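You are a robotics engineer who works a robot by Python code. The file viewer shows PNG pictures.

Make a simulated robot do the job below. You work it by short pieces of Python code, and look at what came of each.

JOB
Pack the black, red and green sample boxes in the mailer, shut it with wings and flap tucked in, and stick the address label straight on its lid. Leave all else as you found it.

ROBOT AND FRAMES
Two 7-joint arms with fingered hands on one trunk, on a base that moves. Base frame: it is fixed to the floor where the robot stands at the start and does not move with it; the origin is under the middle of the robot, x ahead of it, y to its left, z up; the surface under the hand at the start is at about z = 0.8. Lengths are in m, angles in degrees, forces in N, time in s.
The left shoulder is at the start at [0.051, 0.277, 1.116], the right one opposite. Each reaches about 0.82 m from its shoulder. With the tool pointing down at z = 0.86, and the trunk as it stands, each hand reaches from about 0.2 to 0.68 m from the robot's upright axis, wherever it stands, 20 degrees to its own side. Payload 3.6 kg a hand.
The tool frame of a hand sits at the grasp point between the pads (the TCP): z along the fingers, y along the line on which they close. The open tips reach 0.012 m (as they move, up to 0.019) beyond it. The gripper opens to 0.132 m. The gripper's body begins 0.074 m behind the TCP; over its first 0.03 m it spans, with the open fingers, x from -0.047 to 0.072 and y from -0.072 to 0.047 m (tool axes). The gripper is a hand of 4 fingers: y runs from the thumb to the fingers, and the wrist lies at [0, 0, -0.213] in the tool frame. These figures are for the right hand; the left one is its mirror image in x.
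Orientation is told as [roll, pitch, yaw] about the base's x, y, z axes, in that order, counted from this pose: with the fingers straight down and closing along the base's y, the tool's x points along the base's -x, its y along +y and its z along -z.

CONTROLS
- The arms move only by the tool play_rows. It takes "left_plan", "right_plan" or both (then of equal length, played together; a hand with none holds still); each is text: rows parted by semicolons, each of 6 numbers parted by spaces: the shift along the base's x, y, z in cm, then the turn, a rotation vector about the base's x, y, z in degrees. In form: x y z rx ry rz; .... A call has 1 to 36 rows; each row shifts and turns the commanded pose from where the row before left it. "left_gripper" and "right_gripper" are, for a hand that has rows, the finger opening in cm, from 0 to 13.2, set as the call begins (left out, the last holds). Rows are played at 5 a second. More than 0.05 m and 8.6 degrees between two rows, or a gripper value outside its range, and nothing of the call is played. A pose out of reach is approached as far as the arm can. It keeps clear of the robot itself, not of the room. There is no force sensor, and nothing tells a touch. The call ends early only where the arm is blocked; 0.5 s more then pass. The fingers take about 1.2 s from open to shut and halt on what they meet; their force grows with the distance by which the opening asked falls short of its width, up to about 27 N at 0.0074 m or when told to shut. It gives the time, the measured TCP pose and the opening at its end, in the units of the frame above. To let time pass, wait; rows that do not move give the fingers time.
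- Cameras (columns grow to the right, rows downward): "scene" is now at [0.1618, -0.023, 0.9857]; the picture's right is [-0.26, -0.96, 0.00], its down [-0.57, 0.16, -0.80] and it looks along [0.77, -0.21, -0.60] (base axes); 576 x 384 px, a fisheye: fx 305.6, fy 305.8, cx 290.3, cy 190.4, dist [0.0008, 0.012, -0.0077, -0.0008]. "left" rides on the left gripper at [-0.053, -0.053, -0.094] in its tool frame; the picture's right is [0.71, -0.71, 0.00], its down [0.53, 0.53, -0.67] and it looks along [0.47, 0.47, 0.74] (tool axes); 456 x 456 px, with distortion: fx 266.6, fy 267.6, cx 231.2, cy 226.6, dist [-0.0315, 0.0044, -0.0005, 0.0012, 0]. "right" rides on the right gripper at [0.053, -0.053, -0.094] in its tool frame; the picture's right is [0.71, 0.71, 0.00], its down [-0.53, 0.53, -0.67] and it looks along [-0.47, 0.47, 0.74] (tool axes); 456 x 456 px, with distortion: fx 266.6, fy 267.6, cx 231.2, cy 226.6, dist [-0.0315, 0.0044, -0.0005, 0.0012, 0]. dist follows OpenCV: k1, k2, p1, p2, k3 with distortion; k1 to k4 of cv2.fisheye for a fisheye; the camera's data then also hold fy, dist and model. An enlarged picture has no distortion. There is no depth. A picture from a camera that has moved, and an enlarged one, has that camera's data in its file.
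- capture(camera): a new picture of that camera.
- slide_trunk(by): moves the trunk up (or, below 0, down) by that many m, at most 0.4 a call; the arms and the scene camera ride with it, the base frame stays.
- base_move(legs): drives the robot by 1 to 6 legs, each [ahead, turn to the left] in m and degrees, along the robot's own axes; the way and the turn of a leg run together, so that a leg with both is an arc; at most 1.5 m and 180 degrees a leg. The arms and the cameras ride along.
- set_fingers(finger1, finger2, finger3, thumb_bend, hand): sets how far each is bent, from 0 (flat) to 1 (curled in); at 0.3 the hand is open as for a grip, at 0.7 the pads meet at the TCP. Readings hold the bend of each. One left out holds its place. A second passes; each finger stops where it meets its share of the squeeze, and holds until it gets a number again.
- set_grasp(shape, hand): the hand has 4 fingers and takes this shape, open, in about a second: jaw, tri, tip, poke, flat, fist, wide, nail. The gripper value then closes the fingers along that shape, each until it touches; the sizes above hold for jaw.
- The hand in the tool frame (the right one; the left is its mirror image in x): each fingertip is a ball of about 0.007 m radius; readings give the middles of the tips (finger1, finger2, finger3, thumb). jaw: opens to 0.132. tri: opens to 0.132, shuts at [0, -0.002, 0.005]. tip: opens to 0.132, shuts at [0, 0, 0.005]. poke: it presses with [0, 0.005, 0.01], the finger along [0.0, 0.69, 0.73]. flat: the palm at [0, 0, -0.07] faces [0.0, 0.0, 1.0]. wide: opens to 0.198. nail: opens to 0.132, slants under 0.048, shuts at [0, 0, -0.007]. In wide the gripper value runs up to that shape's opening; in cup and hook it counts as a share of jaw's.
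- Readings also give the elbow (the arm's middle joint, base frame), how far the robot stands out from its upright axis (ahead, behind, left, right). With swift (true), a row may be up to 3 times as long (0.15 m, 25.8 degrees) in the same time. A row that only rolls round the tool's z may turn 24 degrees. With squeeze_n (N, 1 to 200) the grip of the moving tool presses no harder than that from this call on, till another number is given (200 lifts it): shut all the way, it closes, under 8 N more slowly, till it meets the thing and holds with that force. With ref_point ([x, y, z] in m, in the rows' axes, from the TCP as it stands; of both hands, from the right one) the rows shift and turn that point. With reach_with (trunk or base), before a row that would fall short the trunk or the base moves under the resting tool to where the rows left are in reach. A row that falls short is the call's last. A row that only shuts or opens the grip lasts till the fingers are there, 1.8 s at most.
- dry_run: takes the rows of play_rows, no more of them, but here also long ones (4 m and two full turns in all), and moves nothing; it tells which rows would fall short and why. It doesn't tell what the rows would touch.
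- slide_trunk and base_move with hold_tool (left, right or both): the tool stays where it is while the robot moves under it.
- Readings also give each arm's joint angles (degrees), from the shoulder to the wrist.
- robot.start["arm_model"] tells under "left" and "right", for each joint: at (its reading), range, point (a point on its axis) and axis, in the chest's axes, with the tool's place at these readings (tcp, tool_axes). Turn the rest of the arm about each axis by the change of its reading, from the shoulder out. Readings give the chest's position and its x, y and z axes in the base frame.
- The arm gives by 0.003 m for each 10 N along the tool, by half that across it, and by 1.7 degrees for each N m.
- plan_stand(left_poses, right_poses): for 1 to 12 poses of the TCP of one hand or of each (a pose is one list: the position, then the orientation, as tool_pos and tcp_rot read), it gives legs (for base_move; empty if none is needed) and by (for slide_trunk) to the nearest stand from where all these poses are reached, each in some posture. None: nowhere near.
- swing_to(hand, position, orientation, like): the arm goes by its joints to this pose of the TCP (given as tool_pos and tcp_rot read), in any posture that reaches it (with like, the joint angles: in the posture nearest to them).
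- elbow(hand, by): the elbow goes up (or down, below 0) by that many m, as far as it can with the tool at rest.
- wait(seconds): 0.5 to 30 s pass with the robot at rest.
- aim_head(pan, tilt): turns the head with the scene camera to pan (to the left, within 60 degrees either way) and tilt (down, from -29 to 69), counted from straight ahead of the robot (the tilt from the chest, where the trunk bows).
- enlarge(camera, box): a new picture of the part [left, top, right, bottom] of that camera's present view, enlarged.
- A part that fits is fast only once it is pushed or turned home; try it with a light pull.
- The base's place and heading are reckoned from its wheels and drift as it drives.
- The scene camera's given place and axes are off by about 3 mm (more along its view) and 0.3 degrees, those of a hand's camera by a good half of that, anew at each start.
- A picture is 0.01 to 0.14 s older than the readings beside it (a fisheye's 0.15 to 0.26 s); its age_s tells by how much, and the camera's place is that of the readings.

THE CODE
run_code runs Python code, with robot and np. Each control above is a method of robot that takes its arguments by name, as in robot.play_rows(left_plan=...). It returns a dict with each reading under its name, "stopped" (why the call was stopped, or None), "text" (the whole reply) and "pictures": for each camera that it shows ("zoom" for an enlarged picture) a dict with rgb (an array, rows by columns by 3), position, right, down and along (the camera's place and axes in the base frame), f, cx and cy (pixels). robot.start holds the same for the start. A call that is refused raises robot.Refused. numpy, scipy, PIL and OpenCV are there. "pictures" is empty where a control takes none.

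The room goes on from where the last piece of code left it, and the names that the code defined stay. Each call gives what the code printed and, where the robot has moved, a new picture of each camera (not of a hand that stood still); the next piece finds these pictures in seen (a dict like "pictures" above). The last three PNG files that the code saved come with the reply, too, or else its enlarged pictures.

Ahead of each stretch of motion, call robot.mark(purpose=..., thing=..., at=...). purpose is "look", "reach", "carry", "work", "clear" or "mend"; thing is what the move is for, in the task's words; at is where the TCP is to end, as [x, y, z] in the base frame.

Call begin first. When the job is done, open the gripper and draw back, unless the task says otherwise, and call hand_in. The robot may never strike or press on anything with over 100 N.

Request:
begin()

```text
The code runs in /workdir/runs/start0.
clock: 0.0
left_tool_pos: [0.4798, 0.2508, 1.0834]
left_tcp_rot: [-0.1, 0.1, 0.0]
left_finger_gap: 0.1318
left_shape: jaw
left_bend: [0.3, 0.3, 0.3, 0.3]
left_fingertips: [[-0.0729, -0.0002, 0.0048], [0.0007, 0.0729, 0.0042], [0.0732, -0.0003, 0.0047], [0.0008, -0.0732, 0.0046]]
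left_joint angles: [90.1, 57.7, -50.6, 90.1, -80.2, 114.0, -34.8]
left_elbow: [0.3051, 0.4513, 1.1756]
right_tool_pos: [0.5161, -0.263, 1.0359]
right_tcp_rot: [0.0, 0.0, 0.0]
right_finger_gap: 0.1318
right_shape: jaw
right_bend: [0.3, 0.3, 0.3, 0.3]
right_fingertips: [[0.0722, 0.0002, 0.0051], [0.0002, 0.0712, 0.0052], [-0.0722, 0.0, 0.0053], [-0.0003, -0.0737, 0.005]]
right_joint angles: [81.3, 52.1, -44.1, 84.3, 87.9, -115.2, -41.8]
right_elbow: [0.3184, -0.4389, 1.1299]
trunk travel left (down, up): [-0.375, 0.301]
robot x, y, heading: [0.0015, 0.0009, -0.1]
stands out: [0.596, 0.25, 0.522, 0.515]
chest position: [0.0115, -0.0008, 1.0977]
chest axes: [[0.9987, 0.0, -0.0503], [0.0, 1.0, 0.0], [0.0503, 0.0, 0.9987]]
head pan, tilt: [-15.3, 36.5]
at 0 s; pictures: scene, right, left
```

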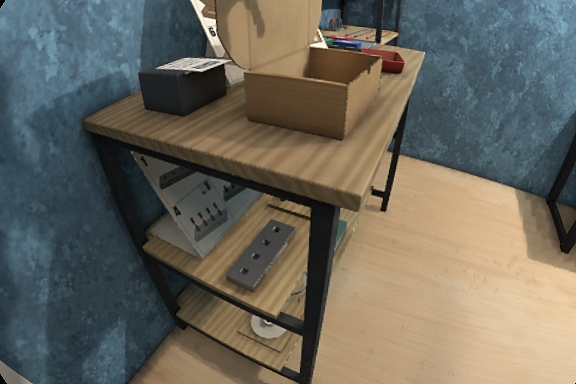

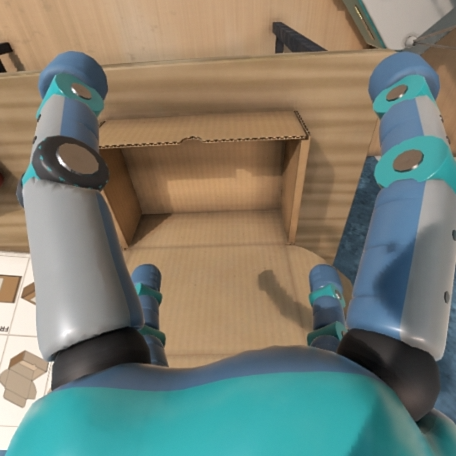

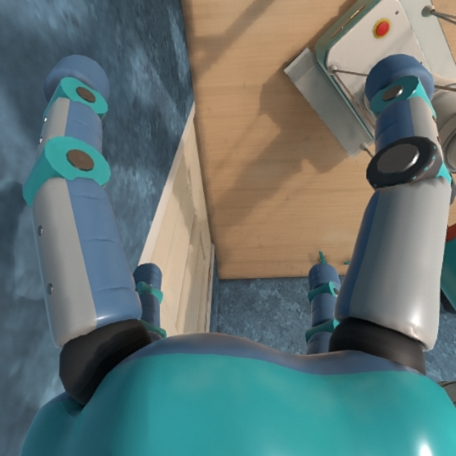

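```python
import json, os
s=robot.start
for k,v in s.items():
    if k not in('pictures','text'): print(k, v)
for k,p in s['pictures'].items():
    print(k,{a:(b if a!='rgb' else b.shape) for a,b in p.items()})
print(os.listdir('.'))
r=robot.enlarge(camera='scene',box=[120,0,440,160])
print(r['text'])
```

```text
stopped None
clock 0.0
left_tool_pos [0.4798, 0.2508, 1.0834]
left_tcp_rot [-0.1, 0.1, 0.0]
left_finger_gap 0.1318
left_shape jaw
left_bend [0.3, 0.3, 0.3, 0.3]
left_fingertips [[-0.0729, -0.0002, 0.0048], [0.0007, 0.0729, 0.0042], [0.0732, -0.0003, 0.0047], [0.0008, -0.0732, 0.0046]]
left_joint angles [90.1, 57.7, -50.6, 90.1, -80.2, 114.0, -34.8]
left_elbow [0.3051, 0.4513, 1.1756]
right_tool_pos [0.5161, -0.263, 1.0359]
right_tcp_rot [0.0, 0.0, 0.0]
right_finger_gap 0.1318
right_shape jaw
right_bend [0.3, 0.3, 0.3, 0.3]
right_fingertips [[0.0722, 0.0002, 0.0051], [0.0002, 0.0712, 0.0052], [-0.0722, 0.0, 0.0053], [-0.0003, -0.0737, 0.005]]
right_joint angles [81.3, 52.1, -44.1, 84.3, 87.9, -115.2, -41.8]
right_elbow [0.3184, -0.4389, 1.1299]
trunk travel left (down, up) [-0.375, 0.301]
robot x, y, heading [0.0015, 0.0009, -0.1]
stands out [0.596, 0.25, 0.522, 0.515]
chest position [0.0115, -0.0008, 1.0977]
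chest axes [[0.9987, 0.0, -0.0503], [0.0, 1.0, 0.0], [0.0503, 0.0, 0.9987]]
head pan, tilt [-15.3, 36.5]
arm_model {'left': {'at': [90.08, 57.71, -50.64, 90.09, -80.17, 114.04, -34.78], 'range': [[-66.0, 170.0], [-23.0, 147.0], [-147.0, 147.0], [2.0, 144.0], [-164.0, 164.0], [-115.0, 115.0], [-172.0, 172.0]], 'point': [[0.0188, 0.2146, 0.0015], [0.0389, 0.2767, 0.0207], [0.11, 0.3347, 0.0389], [0.2906, 0.4484, 0.0938], [0.3588, 0.3973, 0.1394], [0.4567, 0.2504, 0.2242], [0.4595, 0.2504, 0.1693]], 'axis': [[0.0003, -0.9553, -0.2955], [-0.0024, -0.2955, 0.9553], [-0.76, -0.6204, -0.1938], [0.4141, -0.2322, -0.8801], [-0.4998, 0.7501, -0.4331], [0.8203, 0.5705, 0.0413], [-0.0503, 0.0, 0.9987]], 'slides': [False, False, False, False, False, False, False], 'tcp': [0.4674, 0.2504, 0.0116], 'tool_axes': [[-0.9987, 0.0, -0.0503], [0.0, 1.0, 0.0], [0.0503, 0.0, -0.9987]]}, 'right': {'at': [81.26, 52.14, -44.06, 84.28, 87.93, -115.21, -41.83], 'range': [[-66.0, 170.0], [-23.0, 147.0], [-147.0, 147.0], [2.0, 144.0], [-164.0, 164.0], [-115.0, 115.0], [-172.0, 172.0]], 'point': [[0.0188, -0.2146, 0.0015], [0.0386, -0.2776, 0.0178], [0.1144, -0.3322, 0.0226], [0.306, -0.4383, 0.0469], [0.3816, -0.3952, 0.0891], [0.4953, -0.2631, 0.1783], [0.4981, -0.2631, 0.1234]], 'axis': [[-0.0003, -0.9553, 0.2955], [-0.1509, -0.2921, -0.9444], [0.8101, -0.584, 0.0512], [-0.3021, -0.3411, 0.8902], [0.5806, 0.6748, 0.4556], [0.7446, -0.6664, 0.038], [0.0506, -0.0005, -0.9987]], 'slides': [False, False, False, False, False, False, False], 'tcp': [0.5061, -0.2632, -0.0343], 'tool_axes': [[-0.9987, -0.0007, -0.0506], [-0.0006, 1.0, -0.0005], [0.0506, -0.0005, -0.9987]]}}
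scene {'position': array([ 0.1618, -0.023 ,  0.9857]), 'right': array([-2.639e-01, -9.646e-01,  3.000e-04]), 'down': array([-0.5746,  0.157 , -0.8033]), 'along': array([ 0.7747, -0.2121, -0.5956]), 'f': 305.6, 'cx': 290.3, 'cy': 190.4, 'fy': 305.8, 'dist': array([ 0.0008,  0.012 , -0.0077, -0.0008]), 'model': 'fisheye', 'age_s': 0.223, 'rgb': (384, 576, 3)}
right {'position': array([ 0.463 , -0.3174,  1.1304]), 'right': array([-7.068e-01,  7.075e-01,  6.000e-04]), 'down': array([0.5275, 0.5265, 0.6667]), 'along': array([ 0.4713,  0.4716, -0.7453]), 'f': 266.6, 'cx': 231.2, 'cy': 226.6, 'fy': 267.6, 'dist': array([-0.0315,  0.0044, -0.0005,  0.0012,  0.    ]), 'model': 'radial', 'age_s': 0.096, 'rgb': (456, 456, 3)}
left {'position': array([0.5331, 0.1982, 1.1765]), 'right': array([-7.078e-01, -7.064e-01,  2.000e-04]), 'down': array([-0.5255,  0.5268,  0.6681]), 'along': array([-0.472 ,  0.4728, -0.744 ]), 'f': 266.6, 'cx': 231.2, 'cy': 226.6, 'fy': 267.6, 'dist': array([-0.0315,  0.0044, -0.0005,  0.0012,  0.    ]), 'model': 'radial', 'age_s': 0.106, 'rgb': (456, 456, 3)}
['now.json', '.link', '.new', '.mark', '.shown', 'printed.txt', 'pics']
1.39 times; it has an f, cx and cy of its own
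at 0 s; pictures: 002_zoom.png
```

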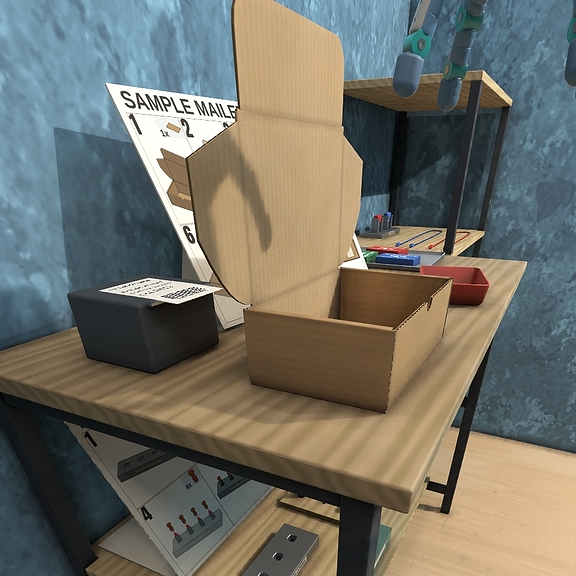

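```python
import cv2, numpy as np
from PIL import Image
from scipy.spatial.transform import Rotation as Rot
np.set_printoptions(precision=4,suppress=True,linewidth=160)
def Kd(p):
    K=np.array([[p['f'],0,p['cx']],[0,p.get('fy',p['f']),p['cy']],[0,0,1.]])
    return K,(np.array(p['dist'],float) if p.get('dist') is not None else None),p.get('model')
def camR(p): return np.array([p['right'],p['down'],p['along']],float).T
def ray(p,uv):
    K,d,m=Kd(p); uv=np.array(uv,float).reshape(1,1,2)
    if d is None: n=np.array([(uv[0,0,0]-K[0,2])/K[0,0],(uv[0,0,1]-K[1,2])/K[1,1]])
    elif m=='fisheye': n=cv2.fisheye.undistortPoints(uv,K,d.reshape(4,1))[0,0]
    else: n=cv2.undistortPoints(uv,K,d)[0,0]
    v=camR(p)@np.array([n[0],n[1],1.]); return np.array(p['position'],float),v/np.linalg.norm(v)
def onz(p,uv,z):
    o,v=ray(p,uv); return o+v*(z-o[2])/v[2]
def onplane(p,uv,p0,n):
    o,v=ray(p,uv); n=np.array(n,float); return o+v*((np.array(p0)-o)@n)/(v@n)
def proj(p,X):
    K,d,m=Kd(p); X=np.array(X,float).reshape(-1,3); c=(X-np.array(p['position']))@camR(p)
    if d is None: return np.c_[c[:,0]/c[:,2]*K[0,0]+K[0,2],c[:,1]/c[:,2]*K[1,1]+K[1,2]]
    if m=='fisheye': return cv2.fisheye.projectPoints(c.reshape(-1,1,3),np.zeros(3),np.zeros(3),K,d.reshape(4,1))[0].reshape(-1,2)
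    return cv2.projectPoints(c,np.zeros(3),np.zeros(3),K,d)[0].reshape(-1,2)
def tri(*obs):
    A=np.zeros((3,3));b=np.zeros(3);rs=[]
    for p,uv in obs:
        o,v=ray(p,uv);M=np.eye(3)-np.outer(v,v);A+=M;b+=M@o;rs.append((o,M))
    X=np.linalg.solve(A,b)
    return X,[round(float(np.linalg.norm(M@(X-o)))*1000,1) for o,M in rs]
def zoom(cam,box):
    r=robot.enlarge(camera=cam,box=[float(b) for b in box]); return r['pictures']['zoom']
def save(img,name,scale=1):
    im=Image.fromarray(np.ascontiguousarray(img))
    if scale!=1: im=im.resize((int(im.width*scale),int(im.height*scale)),Image.BICUBIC)
    im.save(name)
S0=s['pictures']['scene'];R0=s['pictures']['right'];L0=s['pictures']['left']
Z0=r['pictures']['zoom']
print({a:(b if a!='rgb' else b.shape) for a,b in Z0.items()})
for n,uv in dict(corner_near=(362,195),far=(424,51),left=(84,120)).items(): print(n,onz(S0,uv,0.8))
for uv in [(110,67),(370,50)]: print(onz(R0,uv,0.8))
# mailer top corners
print(tri((Z0,(394,329)),(R0,(309,136))))
print(tri((Z0,(245,307)),(R0,(293,244))))
print(tri((Z0,(452,279)),(R0,(98,148))))
print(tri((Z0,(387,412)),(R0,(297,111))))
z=zoom('right',[90,90,330,330])
z=zoom('right',[0,230,120,450])
```

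```text
{'position': array([ 0.1618, -0.023 ,  0.9857]), 'right': array([-0.2639, -0.9646,  0.0003]), 'down': array([-0.5746,  0.157 , -0.8033]), 'along': array([ 0.7747, -0.2121, -0.5956]), 'f': 424.5, 'cx': 311.0, 'cy': 482.8, 'age_s': 0.223, 'rgb': (576, 576, 3)}
corner_near [ 0.3765 -0.1575  0.8   ]
far [ 1.1797 -0.8669  0.8   ]
left [0.7354 0.242  0.8   ]
[ 0.6006 -0.3679  0.8   ]
[ 0.3916 -0.181   0.8   ]
(array([ 0.4864, -0.1851,  0.878 ]), [2.6, 2.6])
(array([ 0.5864, -0.0752,  0.8786]), [1.4, 1.4])
(array([ 0.6422, -0.3277,  0.8804]), [1.3, 1.3])
(array([ 0.4845, -0.1849,  0.8043]), [0.8, 0.8])
at 0 s; pictures: 003_zoom.png, 004_zoom.png
```

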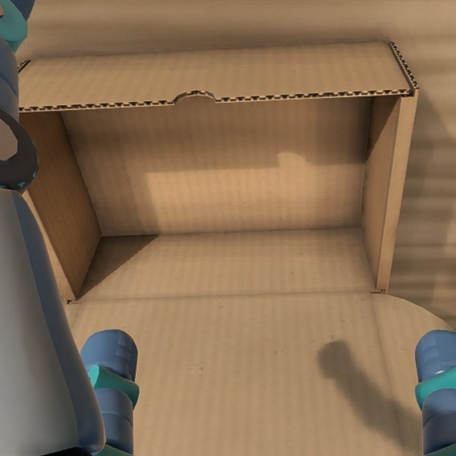

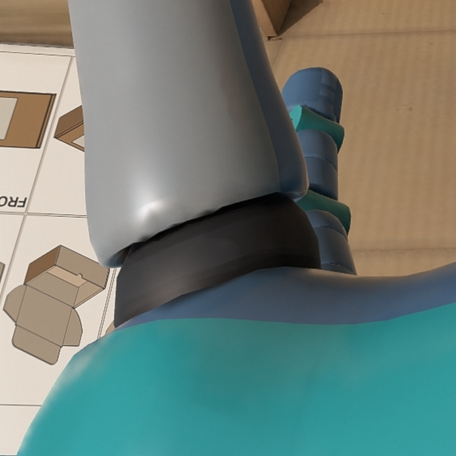

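```python
robot.mark(purpose='look',thing='table with the mailer and sample boxes',at=[0.516,-0.263,1.256])
r=robot.slide_trunk(by=0.22)
print(r['text'])
r=robot.aim_head(pan=-35,tilt=40)
print(r['text'])
```

```text
clock: 3.3
left_tool_pos: [0.4818, 0.2511, 1.3034]
left_tcp_rot: [-0.1, 0.2, 0.0]
left_finger_gap: 0.1318
left_shape: jaw
left_bend: [0.3, 0.3, 0.3, 0.3]
left_fingertips: [[-0.0729, -0.0002, 0.0048], [0.0007, 0.0729, 0.0042], [0.0732, -0.0003, 0.0047], [0.0008, -0.0732, 0.0046]]
left_joint angles: [87.7, 55.7, -51.3, 87.3, -81.5, 113.8, -36.8]
left_elbow: [0.2984, 0.4445, 1.4007]
right_tool_pos: [0.5172, -0.2621, 1.2541]
right_tcp_rot: [0.0, 0.2, 0.0]
right_finger_gap: 0.1318
right_shape: jaw
right_bend: [0.3, 0.3, 0.3, 0.3]
right_fingertips: [[0.0722, 0.0002, 0.0051], [0.0002, 0.0712, 0.0052], [-0.0722, 0.0, 0.0053], [-0.0003, -0.0737, 0.005]]
right_joint angles: [78.8, 49.6, -43.9, 81.0, 85.8, -115.4, -44.1]
right_elbow: [0.3098, -0.4304, 1.3486]
trunk travel left (down, up): [-0.595, 0.081]
robot x, y, heading: [0.0015, 0.0009, -0.1]
stands out: [0.597, 0.25, 0.517, 0.508]
chest position: [0.0026, -0.0013, 1.3188]
chest axes: [[1.0, 0.0, -0.0029], [0.0, 1.0, 0.0001], [0.0029, -0.0001, 1.0]]
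head pan, tilt: [-15.3, 36.5]
clock: 4.5
left_tool_pos: [0.4789, 0.2508, 1.3031]
left_tcp_rot: [-0.1, 0.1, 0.0]
left_finger_gap: 0.1318
left_shape: jaw
left_bend: [0.3, 0.3, 0.3, 0.3]
left_fingertips: [[-0.0729, -0.0002, 0.0048], [0.0007, 0.0729, 0.0042], [0.0732, -0.0003, 0.0047], [0.0008, -0.0732, 0.0046]]
left_joint angles: [87.8, 55.6, -51.3, 87.2, -81.5, 113.9, -36.7]
left_elbow: [0.3018, 0.443, 1.3967]
right_tool_pos: [0.5164, -0.2634, 1.2546]
right_tcp_rot: [0.0, 0.1, 0.0]
right_finger_gap: 0.1318
right_shape: jaw
right_bend: [0.3, 0.3, 0.3, 0.3]
right_fingertips: [[0.0722, 0.0002, 0.0051], [0.0002, 0.0712, 0.0052], [-0.0722, 0.0, 0.0053], [-0.0003, -0.0737, 0.005]]
right_joint angles: [78.9, 49.6, -43.9, 80.9, 85.8, -115.4, -44.1]
right_elbow: [0.3098, -0.4304, 1.3486]
trunk travel left (down, up): [-0.595, 0.081]
robot x, y, heading: [0.0015, 0.0009, -0.1]
stands out: [0.597, 0.25, 0.517, 0.508]
chest position: [0.0021, -0.0012, 1.3189]
chest axes: [[1.0, 0.0, -0.0026], [0.0, 1.0, 0.0], [0.0026, 0.0, 1.0]]
head pan, tilt: [-35.0, 40.0]
at 5 s; pictures: scene, right, left
```

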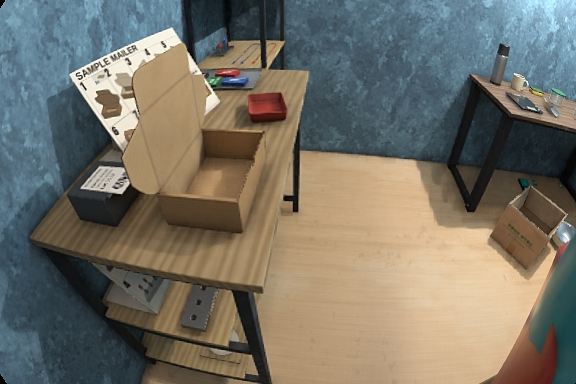

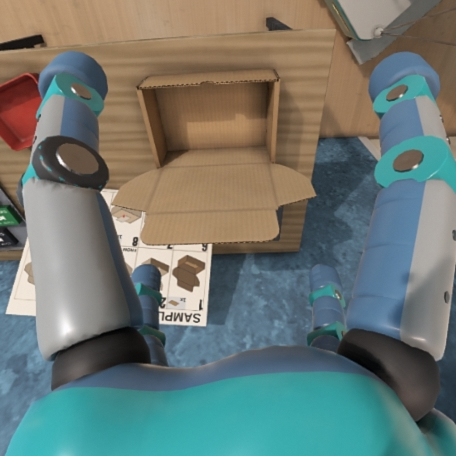

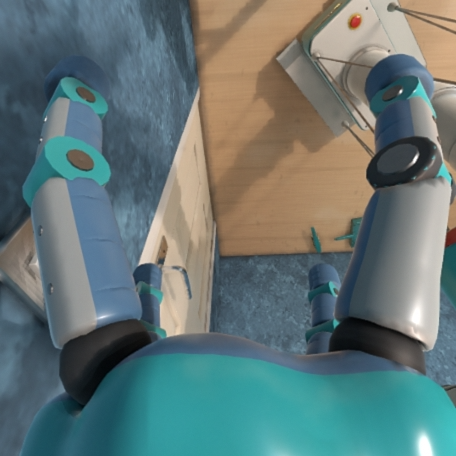

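```python
S1=seen['scene'];R1=seen['right'];L1=seen['left']
for n,uv in dict(corner_near=(263,280),far=(308,70),left=(30,236)).items(): print(n,onz(S1,uv,0.8))
for uv in [(335,30),(60,45),(300,251)]: print(onz(R1,uv,0.8))
print('base',[onz(L1,uv,z) for uv,z in [((277,55),0.1),((338,135),0.1),((305,38),0.25)]])
print('base R',[onz(R1,uv,z) for uv,z in [((360,63),0.1),((347,42),0.1),((330,5),0.25)]])
print('legs',onz(S1,(296,211),0),onz(S1,(470,211),0),onz(S1,(450,167),0),onz(S1,(528,270),0),onz(S1,(300,150),0),onz(R1,(270,20),0))
z1=zoom('scene',[60,20,230,190])
z2=zoom('scene',[195,45,295,145])
z3=zoom('right',[120,40,330,250])
```

```text
corner_near [ 0.3866 -0.1655  0.8   ]
far [ 1.1557 -0.8491  0.8   ]
left [0.7442 0.2427 0.8   ]
[ 0.3736 -0.1583  0.8   ]
[ 0.7228 -0.4805  0.8   ]
[0.7339 0.249  0.8   ]
base [array([0.2504, 0.205 , 0.1   ]), array([-0.2378,  0.2036,  0.1   ]), array([0.254 , 0.0998, 0.25  ])]
base R [array([0.2442, 0.2146, 0.1   ]), array([0.2457, 0.1114, 0.1   ]), array([ 0.2598, -0.0693,  0.25  ])]
legs [ 1.1523 -0.7939  0.    ] [ 0.4966 -1.6931  0.    ] [ 0.8555 -2.0126  0.    ] [-0.0297 -1.5756  0.    ] [ 1.6556 -1.1934  0.    ] [ 0.4134 -0.1424  0.    ]
at 5 s; pictures: 008_zoom.png, 009_zoom.png, 010_zoom.png
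```

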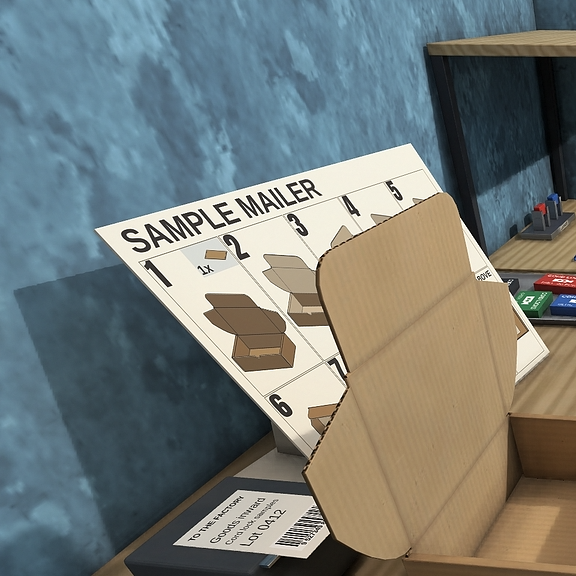

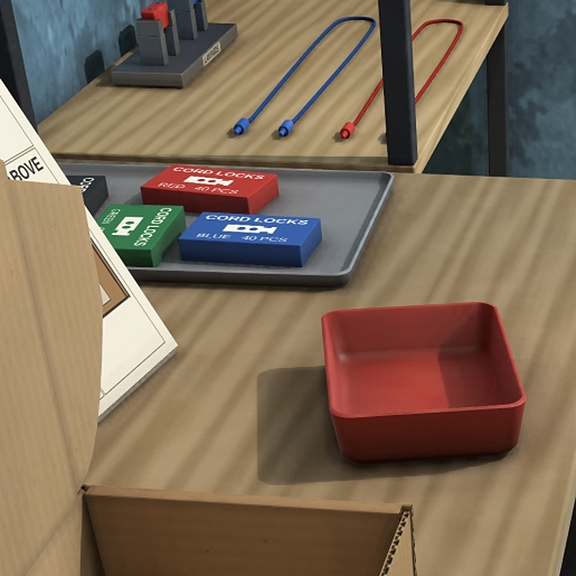

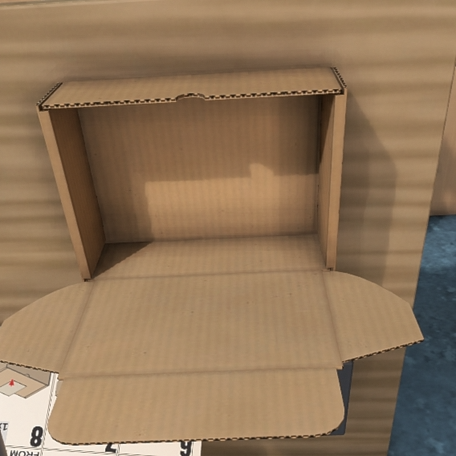

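```python
C=np.array([0.3736,-0.1583,0]);th=np.radians(48)
V=np.array([np.cos(th),np.sin(th),0]);U=np.array([np.sin(th),-np.cos(th),0]);Zv=np.array([0,0,1.])
def T(X): X=np.array(X)-C; return np.array([X@U,X@V,X[2]])
def W(u,v,z): return C+u*U+v*V+z*Zv
for n,uv in dict(red=(210,182),blue=(250,228),green=(128,226),black=(85,187)).items(): print(n,T(onz(z2,uv,0.825)))
print('redbox',[T(onz(z2,uv,0.825)) for uv in [(171,164),(277,174),(265,199),(141,187)]])
print('bluebox',[T(onz(z2,uv,0.825)) for uv in [(200,212),(321,218),(301,248),(180,241)]])
print('tray',[T(onz(z2,uv,0.812)) for uv in [(393,172),(350,279)]])
print('redtray',[T(onz(z2,uv,0.84)) for uv in [(322,312),(497,301),(527,405),(332,418)]])
print('shelf post',T(onz(z2,(402,165),0.8)))
print('sheet',T(onz(z2,(177,350),0.81)))
print('sheet top', [ (T(a),b) for a,b in [tri((z1,(95,228)),(R1,(207,326))),tri((z1,(412,143)),(R1,(6,313)))]])
print('mailer',[T(onz(z3,uv,0.879)) for uv in [(347,88),(37,106),(83,281),(335,270)]])
print('lid',[(T(a),b) for a,b in [tri((z1,(303,473)),(z3,(424,339))),tri((z1,(347,388)),(z3,(341,362))),tri((z1,(512,283)),(z3,(60,373)))]])
print('robot',T([0,0,0]), 'other table',T([0.4966,-1.6931,0]),T([-0.03,-1.5756,0]),'wall',T([1.6556,-1.1934,0]))
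z4=zoom('right',[0,160,230,340])
z5=zoom('right',[0,140,110,270])
```

```text
red [0.9108 0.3252 0.825 ]
blue [0.8163 0.2676 0.825 ]
green [0.8094 0.356  0.825 ]
black [0.8876 0.4167 0.825 ]
redbox [array([0.9493, 0.3684, 0.825 ]), array([0.9358, 0.2787, 0.825 ]), array([0.8781, 0.273 , 0.825 ]), array([0.8929, 0.3742, 0.825 ])]
bluebox [array([0.8444, 0.3131, 0.825 ]), array([0.8429, 0.2217, 0.825 ]), array([0.7819, 0.2215, 0.825 ]), array([0.7847, 0.3096, 0.825 ])]
tray [array([0.9926, 0.1987, 0.812 ]), array([0.763 , 0.1835, 0.812 ])]
redtray [array([0.6364, 0.1708, 0.84  ]), array([0.667 , 0.0662, 0.84  ]), array([0.5233, 0.0289, 0.84  ]), array([0.4944, 0.1317, 0.84  ])]
shelf post [1.0493 0.203  0.8   ]
sheet [0.6373 0.2679 0.81  ]
sheet top [(array([0.2524, 0.4768, 1.0677]), [0.1, 0.1]), (array([0.6676, 0.4141, 1.0669]), [2.1, 2.1])]
mailer [array([0.1002, 0.0523, 0.879 ]), array([0.3333, 0.0524, 0.879 ]), array([0.334 , 0.2011, 0.879 ]), array([0.1005, 0.202 , 0.879 ])]
lid [(array([0.0468, 0.2015, 0.9935]), [0.5, 0.5]), (array([0.1125, 0.2037, 1.0151]), [0.6, 0.6]), (array([0.3185, 0.1799, 1.0232]), [12.8, 12.8])]
robot [-0.3836 -0.1323  0.    ] other table [ 1.1184 -1.0583  0.    ] [ 0.6484 -1.3233  0.    ] wall [1.6453 0.0886 0.    ]
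at 5 s; pictures: 011_zoom.png, 012_zoom.png
```

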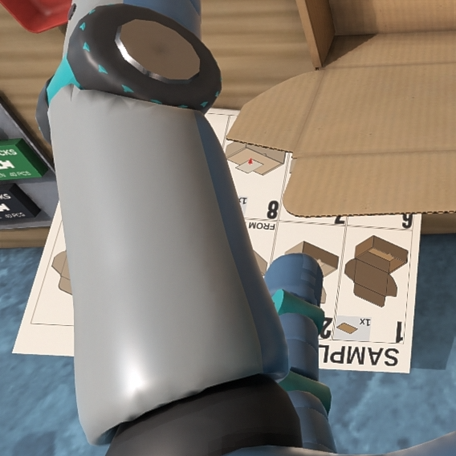

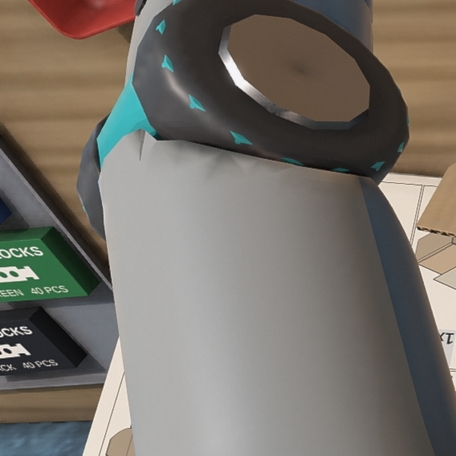

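```python
from scipy.optimize import least_squares
AM=s['arm_model']
def fk(hand,q,pts=False):
    m=AM[hand];Rr=np.eye(3);t=np.zeros(3);P=[]
    for i in range(7):
        a=np.array(m['axis'][i]);a=a/np.linalg.norm(a);p=np.array(m['point'][i])
        P.append(Rr@p+t)
        Ri=Rot.from_rotvec(a*np.radians(q[i]-m['at'][i])).as_matrix()
        t=Rr@(p-Ri@p)+t;Rr=Rr@Ri
    pos=Rr@np.array(m['tcp'])+t;Rt=Rr@np.array(m['tool_axes']).T
    return (pos,Rt,P) if pts else (pos,Rt)
D0=np.diag([-1.,1,-1])
def rpy2R(rpy): return Rot.from_euler('xyz',rpy,degrees=True).as_matrix()@D0
def R2rpy(R): return Rot.from_matrix(R@D0).as_euler('xyz',degrees=True)
def chest(r): return np.array(r['chest position']),np.array(r['chest axes']).T
cp,cR=chest(r)
for h in('left','right'):
    p,Rt=fk(h,r[h+'_joint angles']);print(cp+cR@p,r[h+'_tool_pos'],R2rpy(cR@Rt))
def ik(hand,pos,Rt,cp,cR,q0,w=0.002):
    pc=cR.T@(pos-cp);Rc=cR.T@Rt;rg=np.array(AM[hand]['range'])
    q0=np.clip(q0,rg[:,0]+1.01,rg[:,1]-1.01)
    def f(q):
        p,R=fk(hand,q);return np.r_[(p-pc)*100,Rot.from_matrix(R@Rc.T).as_rotvec()*20,(q-q0)*w]
    so=least_squares(f,q0,bounds=(rg[:,0]+1,rg[:,1]-1));e=f(so.x)
    return so.x,np.linalg.norm(e[:3])*10,np.degrees(np.linalg.norm(e[3:6])/20)
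def Rz(a): return Rot.from_euler('z',a,degrees=True).as_matrix()
for phi in (30,45,60):
  for cz in (1.12,1.2):
    for ru in (0.5,0.56,0.62):
        cpp=W(ru,-0.35,cz);cRR=Rz(48+phi);out=[]
        for X in [(0.89,0.42,0.82),(0.89,0.42,0.92),(0.91,0.325,0.82),(0.15,0.127,0.82),(0.15,0.127,0.93),(0.29,0.127,0.93)]:
            q,e,ea=ik('right',W(*X),rpy2R([0,0,48]),cpp,cRR,np.array(r['right_joint angles']))
            out.append((round(e),round(ea)))
        print(phi,cz,ru,out)
print(S1['position'])
```

```text
[0.4795 0.2489 1.3058] [0.4789, 0.2508, 1.3031] [-0.015   0.0747 -0.0107]
[ 0.5162 -0.2647  1.2575] [0.5164, -0.2634, 1.2546] [-0.0198  0.0526  0.029 ]
30 1.12 0.5 [(13, 4), (9, 3), (0, 0), (26, 7), (21, 6), (0, 0)]
30 1.12 0.56 [(6, 2), (2, 1), (0, 0), (53, 15), (47, 14), (0, 0)]
30 1.12 0.62 [(3, 1), (0, 0), (0, 0), (84, 22), (75, 21), (12, 4)]
30 1.2 0.5 [(22, 6), (11, 3), (0, 0), (36, 10), (23, 7), (0, 0)]
30 1.2 0.56 [(15, 4), (5, 1), (0, 0), (66, 17), (50, 14), (0, 0)]
30 1.2 0.62 [(12, 3), (1, 0), (0, 0), (99, 23), (80, 21), (15, 4)]
45 1.12 0.5 [(0, 0), (0, 0), (0, 0), (0, 0), (0, 0), (0, 0)]
45 1.12 0.56 [(0, 0), (0, 0), (0, 0), (18, 5), (13, 4), (0, 0)]
45 1.12 0.62 [(0, 0), (0, 0), (0, 0), (46, 13), (40, 12), (0, 0)]
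45 1.2 0.5 [(5, 2), (0, 0), (0, 0), (2, 1), (0, 0), (0, 0)]
45 1.2 0.56 [(0, 0), (0, 0), (0, 0), (28, 8), (16, 5), (0, 0)]
45 1.2 0.62 [(0, 0), (0, 0), (0, 0), (58, 15), (43, 12), (0, 0)]
60 1.12 0.5 [(0, 0), (0, 0), (1, 0), (0, 0), (0, 0), (0, 0)]
60 1.12 0.56 [(0, 0), (0, 0), (0, 0), (0, 0), (0, 0), (0, 0)]
60 1.12 0.62 [(0, 0), (0, 0), (0, 0), (10, 3), (6, 2), (0, 0)]
60 1.2 0.5 [(1, 0), (0, 0), (0, 0), (0, 0), (0, 0), (0, 0)]
60 1.2 0.56 [(0, 0), (0, 0), (0, 0), (0, 0), (0, 0), (0, 0)]
60 1.2 0.62 [(0, 0), (0, 0), (0, 0), (20, 6), (8, 2), (0, 0)]
[ 0.1459 -0.0488  1.2048]
at 5 s; pictures: none, as the robot has not moved
```

```python
robot.mark(purpose='reach',thing='sample boxes',at=list(W(0.78,0.14,1.25)))
r=robot.base_move(legs=[[0,-82.3],[0.967,50],[0,80.4]])
print(r['text'])
r=robot.aim_head(pan=0,tilt=32)
print(T(np.r_[r['robot x, y, heading'][:2],0]))
```

```text
clock: 17.4
left_tool_pos: [0.6703, -0.3025, 1.3037]
left_tcp_rot: [0.0, 0.0, 50.4]
left_finger_gap: 0.1318
left_shape: jaw
left_bend: [0.3, 0.3, 0.3, 0.3]
left_fingertips: [[-0.0729, -0.0002, 0.0048], [0.0007, 0.0729, 0.0042], [0.0732, -0.0003, 0.0047], [0.0008, -0.0732, 0.0046]]
left_joint angles: [87.6, 56.1, -51.3, 87.3, -81.5, 113.9, -37.0]
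left_elbow: [0.4123, -0.3222, 1.3978]
right_tool_pos: [1.0904, -0.6004, 1.2555]
right_tcp_rot: [-0.2, 0.0, 50.7]
right_finger_gap: 0.1318
right_shape: jaw
right_bend: [0.3, 0.3, 0.3, 0.3]
right_fingertips: [[0.0722, 0.0002, 0.0051], [0.0002, 0.0712, 0.0052], [-0.0722, 0.0, 0.0053], [-0.0003, -0.0737, 0.005]]
right_joint angles: [78.9, 49.2, -43.9, 81.1, 85.8, -115.3, -43.8]
right_elbow: [1.0921, -0.8666, 1.3468]
trunk travel left (down, up): [-0.596, 0.08]
robot x, y, heading: [0.5608, -0.8288, 50.3]
stands out: [0.595, 0.26, 0.522, 0.503]
chest position: [0.5619, -0.8327, 1.3186]
chest axes: [[0.6376, 0.7704, -0.0011], [-0.7704, 0.6376, -0.0024], [-0.0011, 0.0024, 1.0]]
head pan, tilt: [-35.0, 40.0]
cut short: leg 2
[ 0.5883 -0.3733  0.    ]
at 19 s; pictures: scene, right, left
```

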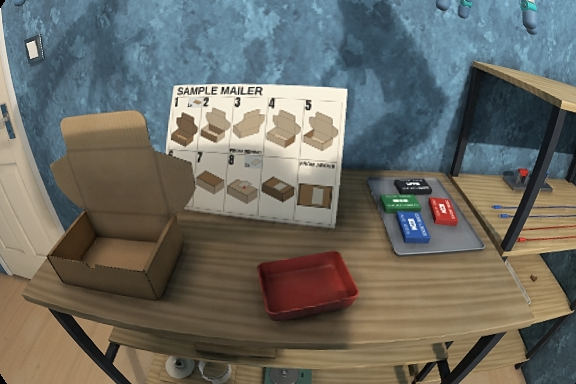

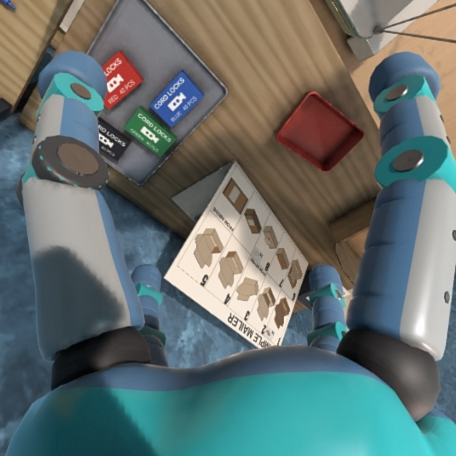

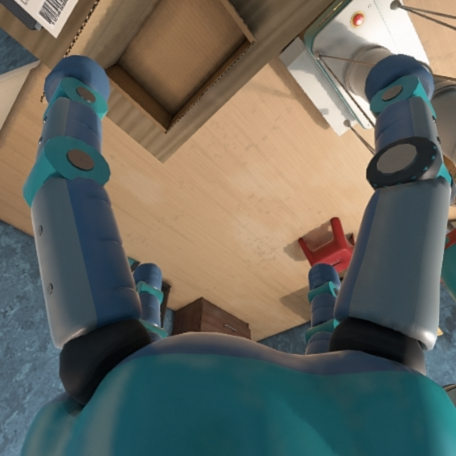

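```python
S2=seen['scene'];R2=seen['right'];L2=seen['left']
print(T(S2['position']))
for n,uv in dict(fl=(23,297),fr=(533,318),br=(447,172)).items(): print(n,T(onz(S2,uv,0.8)))
for n,uv in dict(m_fl=(49,257),m_fr=(141,268),m_br=(176,216)).items(): print(n,T(onz(S2,uv,0.879)))
za=zoom('scene',[160,80,260,180])
zb=zoom('scene',[250,80,350,180])
zc=zoom('scene',[160,140,260,240])
```

```text
[ 0.5862 -0.2105  1.217 ]
fl [0.0279 0.0213 0.8   ]
fr [1.0281 0.0259 0.8   ]
br [1.0528 0.5809 0.8   ]
m_fl [0.1267 0.0784 0.879 ]
m_fr [0.3373 0.0862 0.879 ]
m_br [0.3514 0.2275 0.879 ]
at 19 s; pictures: 016_zoom.png, 017_zoom.png, 018_zoom.png
```

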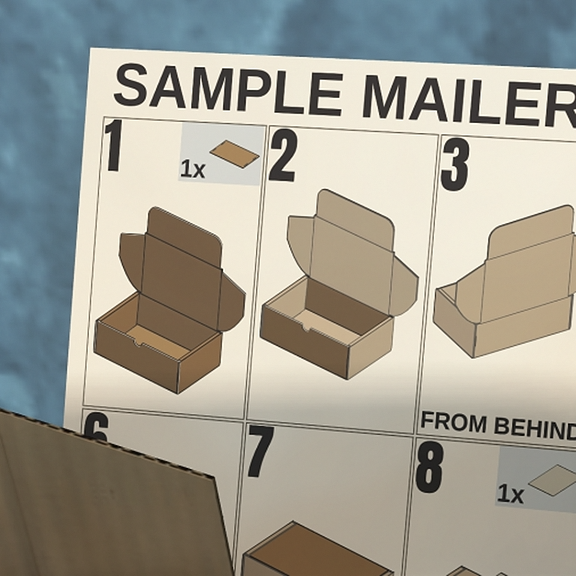

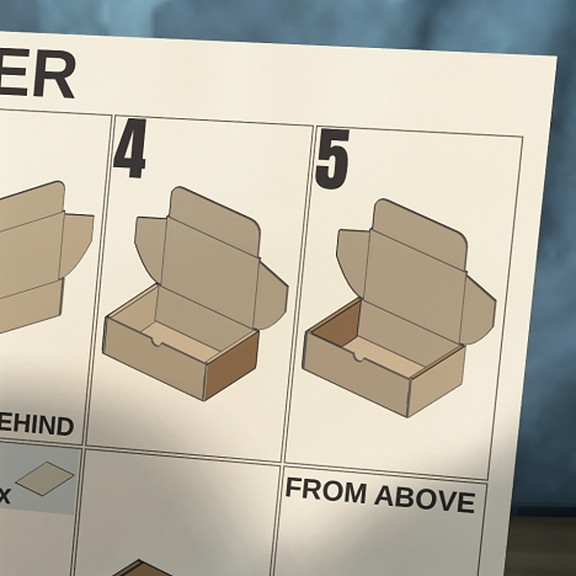

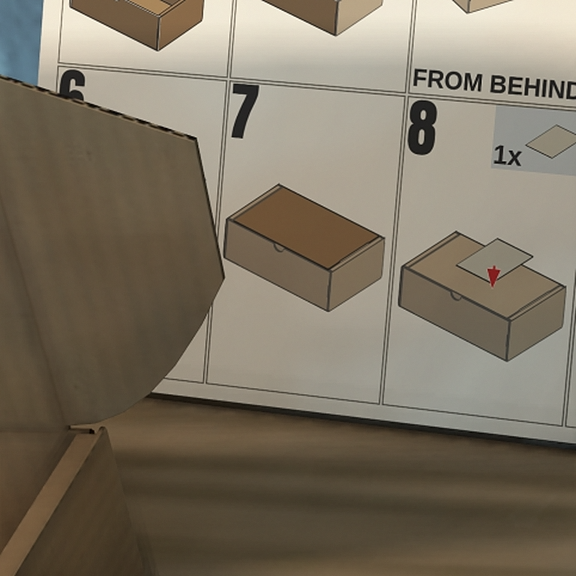

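```python
zd=zoom('scene',[245,140,345,240])
ze=zoom('scene',[370,160,480,270])
zf=zoom('right',[85,40,215,170])
```

```text
at 19 s; pictures: 019_zoom.png, 020_zoom.png, 021_zoom.png
```

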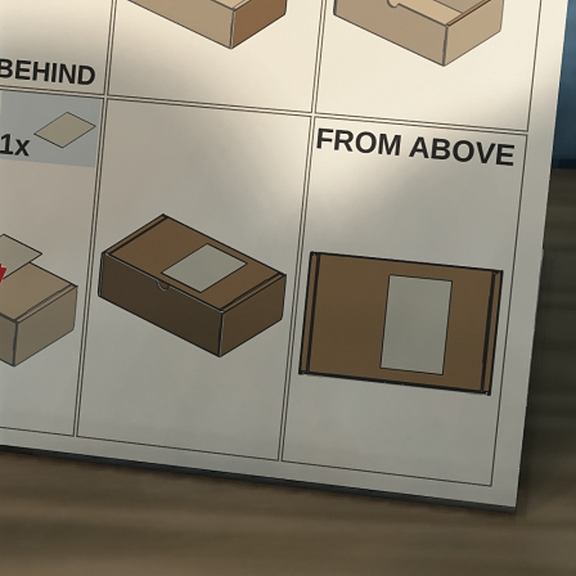

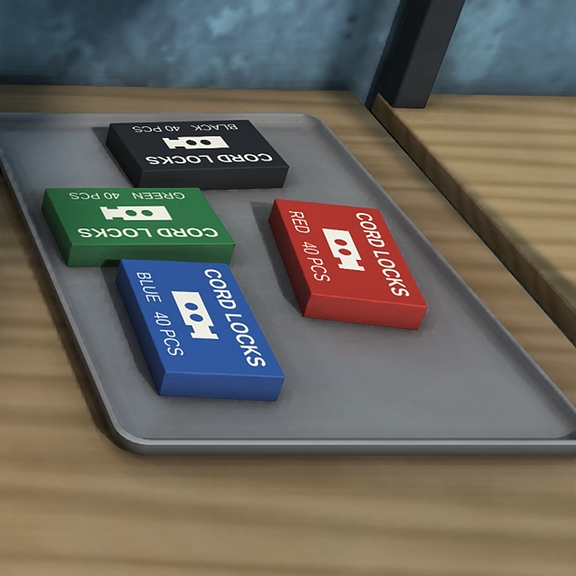

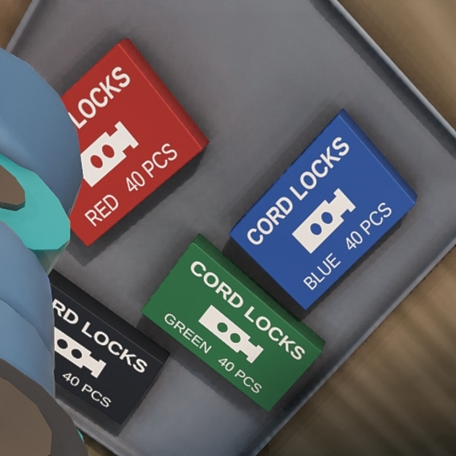

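```python
def tt(*o):
    X,e=tri(*o);return T(X),e
print('blue',tt((ze,(118,260)),(zf,(305,309))),tt((ze,(226,262)),(zf,(229,233))),tt((ze,(284,375)),(zf,(341,109))),tt((ze,(162,373)),(zf,(416,193))))
print('blue bottom',tt((ze,(279,401)),(zf,(345,113))))
print('green',tt((ze,(46,187)),(zf,(270,412))),tt((ze,(200,188)),(zf,(142,311))),tt((ze,(235,242)),(zf,(198,234))),tt((ze,(71,241)),(zf,(325,341))))
print('red',tt((ze,(275,199)),(zf,(86,246))),tt((ze,(311,293)),(zf,(206,134))),tt((ze,(427,305)),(zf,(125,38))))
print('black',tt((ze,(111,121)),(zf,(115,427))),tt((ze,(136,166)),(zf,(168,351))))
zg=zoom('scene',[35,100,235,300])
zh=zoom('left',[90,0,270,180])
zi=zoom('left',[0,0,110,110])
```

```text
blue (array([0.8105, 0.3322, 0.8219]), [3.1, 3.1]) (array([0.866 , 0.3285, 0.8247]), [3.3, 3.3]) (array([0.8624, 0.237 , 0.826 ]), [4.3, 4.3]) (array([0.8081, 0.2394, 0.8224]), [5.2, 5.2])
blue bottom (array([0.8617, 0.2387, 0.8106]), [1.1, 1.1])
green (array([0.7853, 0.3979, 0.8259]), [2.2, 2.2]) (array([0.8753, 0.4016, 0.8249]), [2.5, 2.5]) (array([0.8761, 0.3414, 0.8277]), [5.0, 5.0]) (array([0.7885, 0.3384, 0.8271]), [6.0, 6.0])
red (array([0.9163, 0.3937, 0.8231]), [3.1, 3.1]) (array([0.9007, 0.2979, 0.8269]), [6.2, 6.2]) (array([0.9527, 0.2899, 0.8286]), [4.3, 4.3])
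black (array([0.8456, 0.4817, 0.8229]), [2.6, 2.6]) (array([0.8467, 0.4145, 0.827 ]), [8.4, 8.4])
at 19 s; pictures: 022_zoom.png, 023_zoom.png, 024_zoom.png
```

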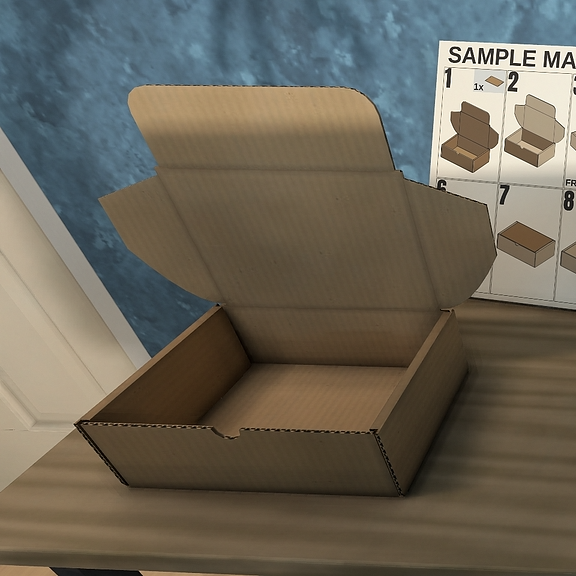

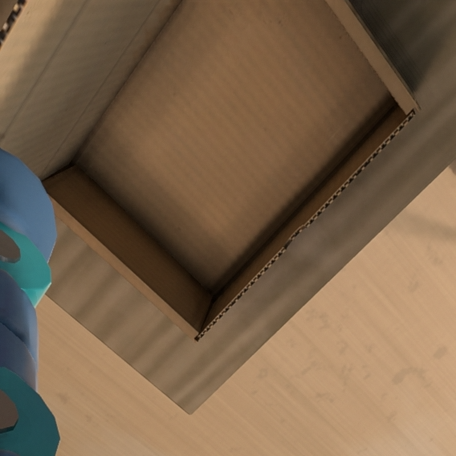

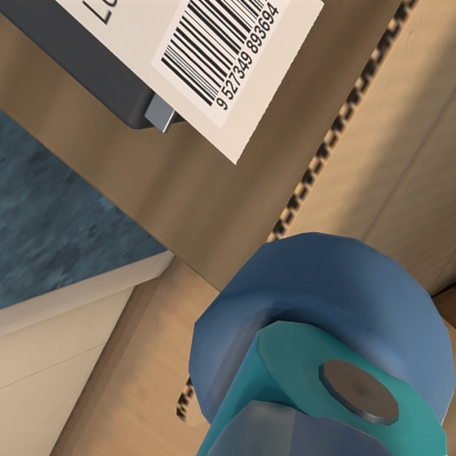

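```python
print('FL',tt((zg,(76,423)),(zh,(197,341))))
print('FR',tt((zg,(381,431)),(zh,(416,110))))
print('inner BL floor',tt((zg,(251,363)),(zh,(75,164))))
print('notch',tt((zg,(229,437)),(zh,(297,237))))
print('tablecorner',tt((S2,(23,297)),(zh,(191,414))))
for n,uv in dict(FL=(76,423),FR=(381,431),BR=(454,311),BL=(217,305)).items(): print(n,T(onz(zg,uv,0.879)))
for n,uv in dict(FL=(197,341),FR=(416,110)).items(): print(n,T(onz(zh,uv,0.879)))
def tips(r,h):
    R=rpy2R(r[h+'_tcp_rot']);return np.array(r[h+'_tool_pos'])+np.array(r[h+'_fingertips'])@R.T
def dots(p,X,name,scale=2,lines=None):
    im=cv2.resize(np.ascontiguousarray(p['rgb']),None,fx=scale,fy=scale,interpolation=cv2.INTER_CUBIC)
    uv=(proj(p,X)+0.5)*scale-0.5
    if lines:
        for a,b in lines:
            pts=np.linspace(X[a],X[b],12);q=(proj(p,pts)+0.5)*scale-0.5
            cv2.polylines(im,[np.round(q*16).astype(np.int32)],False,(0,255,255),1,cv2.LINE_AA,4)
    else:
        for q in uv: cv2.circle(im,(int(round(q[0])),int(round(q[1]))),3,(255,255,0),-1)
    save(im,name)
print(proj(R2,tips(r,'right')),proj(L2,tips(r,'left')),proj(S2,tips(r,'right')))
zj=zoom('scene',[425,0,545,60])
dots(zj,tips(r,'right'),'a.png',1)
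dots(R2,tips(r,'right'),'b.png',2)
print({a:(b if a!='rgb' else b.shape) for a,b in S2.items()})
```

```text
FL (array([0.1248, 0.0761, 0.8833]), [0.0, 0.0])
FR (array([0.353 , 0.0769, 0.8824]), [1.5, 1.5])
inner BL floor (array([0.1348, 0.2172, 0.8152]), [0.1, 0.1])
notch (array([0.2382, 0.0745, 0.8745]), [0.4, 0.4])
tablecorner (array([0.0211, 0.0222, 0.797 ]), [2.2, 2.2])
FL [0.1189 0.0798 0.879 ]
FR [0.352  0.0805 0.879 ]
BR [0.3521 0.2276 0.879 ]
BL [0.1191 0.2287 0.879 ]
FL [0.1228 0.0755 0.879 ]
FR [0.3516 0.0755 0.879 ]
[[378.4128  83.9197]
 [315.7625 269.831 ]
 [146.4878 270.6642]
 [ 79.9539  81.8564]] [[ 78.1803  78.0702]
 [145.1179 273.541 ]
 [319.3892 272.0915]
 [386.2836  78.3158]] [[532.1827  24.1044]
 [448.664    6.7177]
 [467.0423  15.437 ]
 [534.6674  31.0326]]
{'position': array([ 0.6684, -0.707 ,  1.217 ]), 'right': array([ 0.7666, -0.6422,  0.0007]), 'down': array([-0.3409, -0.4078, -0.847 ]), 'along': array([ 0.5442,  0.6491, -0.5315]), 'f': 305.6, 'cx': 290.3, 'cy': 190.4, 'fy': 305.8, 'dist': array([ 0.0008,  0.012 , -0.0077, -0.0008]), 'model': 'fisheye', 'age_s': 0.218, 'rgb': (384, 576, 3)}
at 19 s; pictures: a.png, b.png
```

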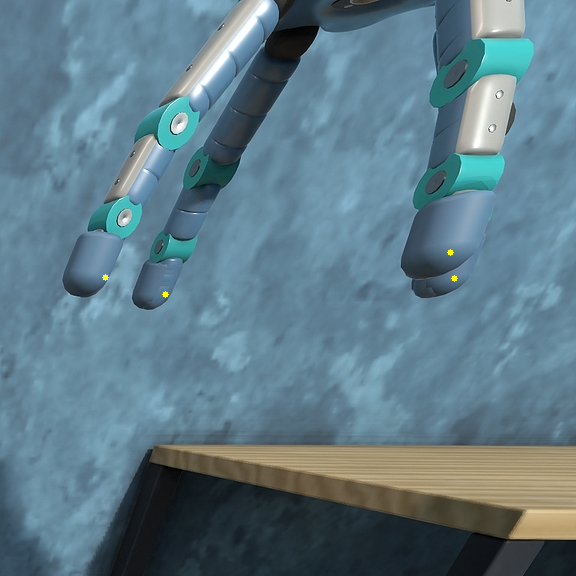

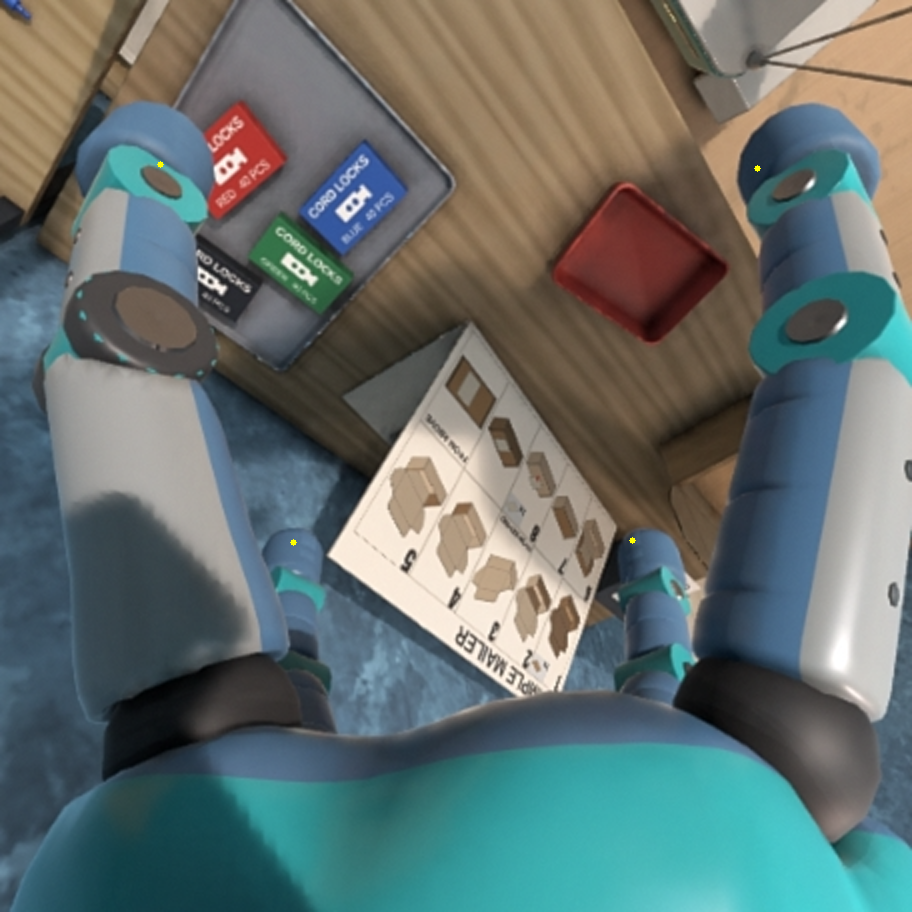

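```python
zk=zoom('right',[90,45,166,121])
zl=zoom('right',[90,100,190,200])
zm=zoom('scene',[375,170,465,230])
for z_,n in((zk,'a.png'),(zl,'b.png')): save(z_['rgb'],n,2)
save(zm['rgb'],'c.png',2)
```

```text
at 19 s; pictures: a.png, b.png, c.png
```

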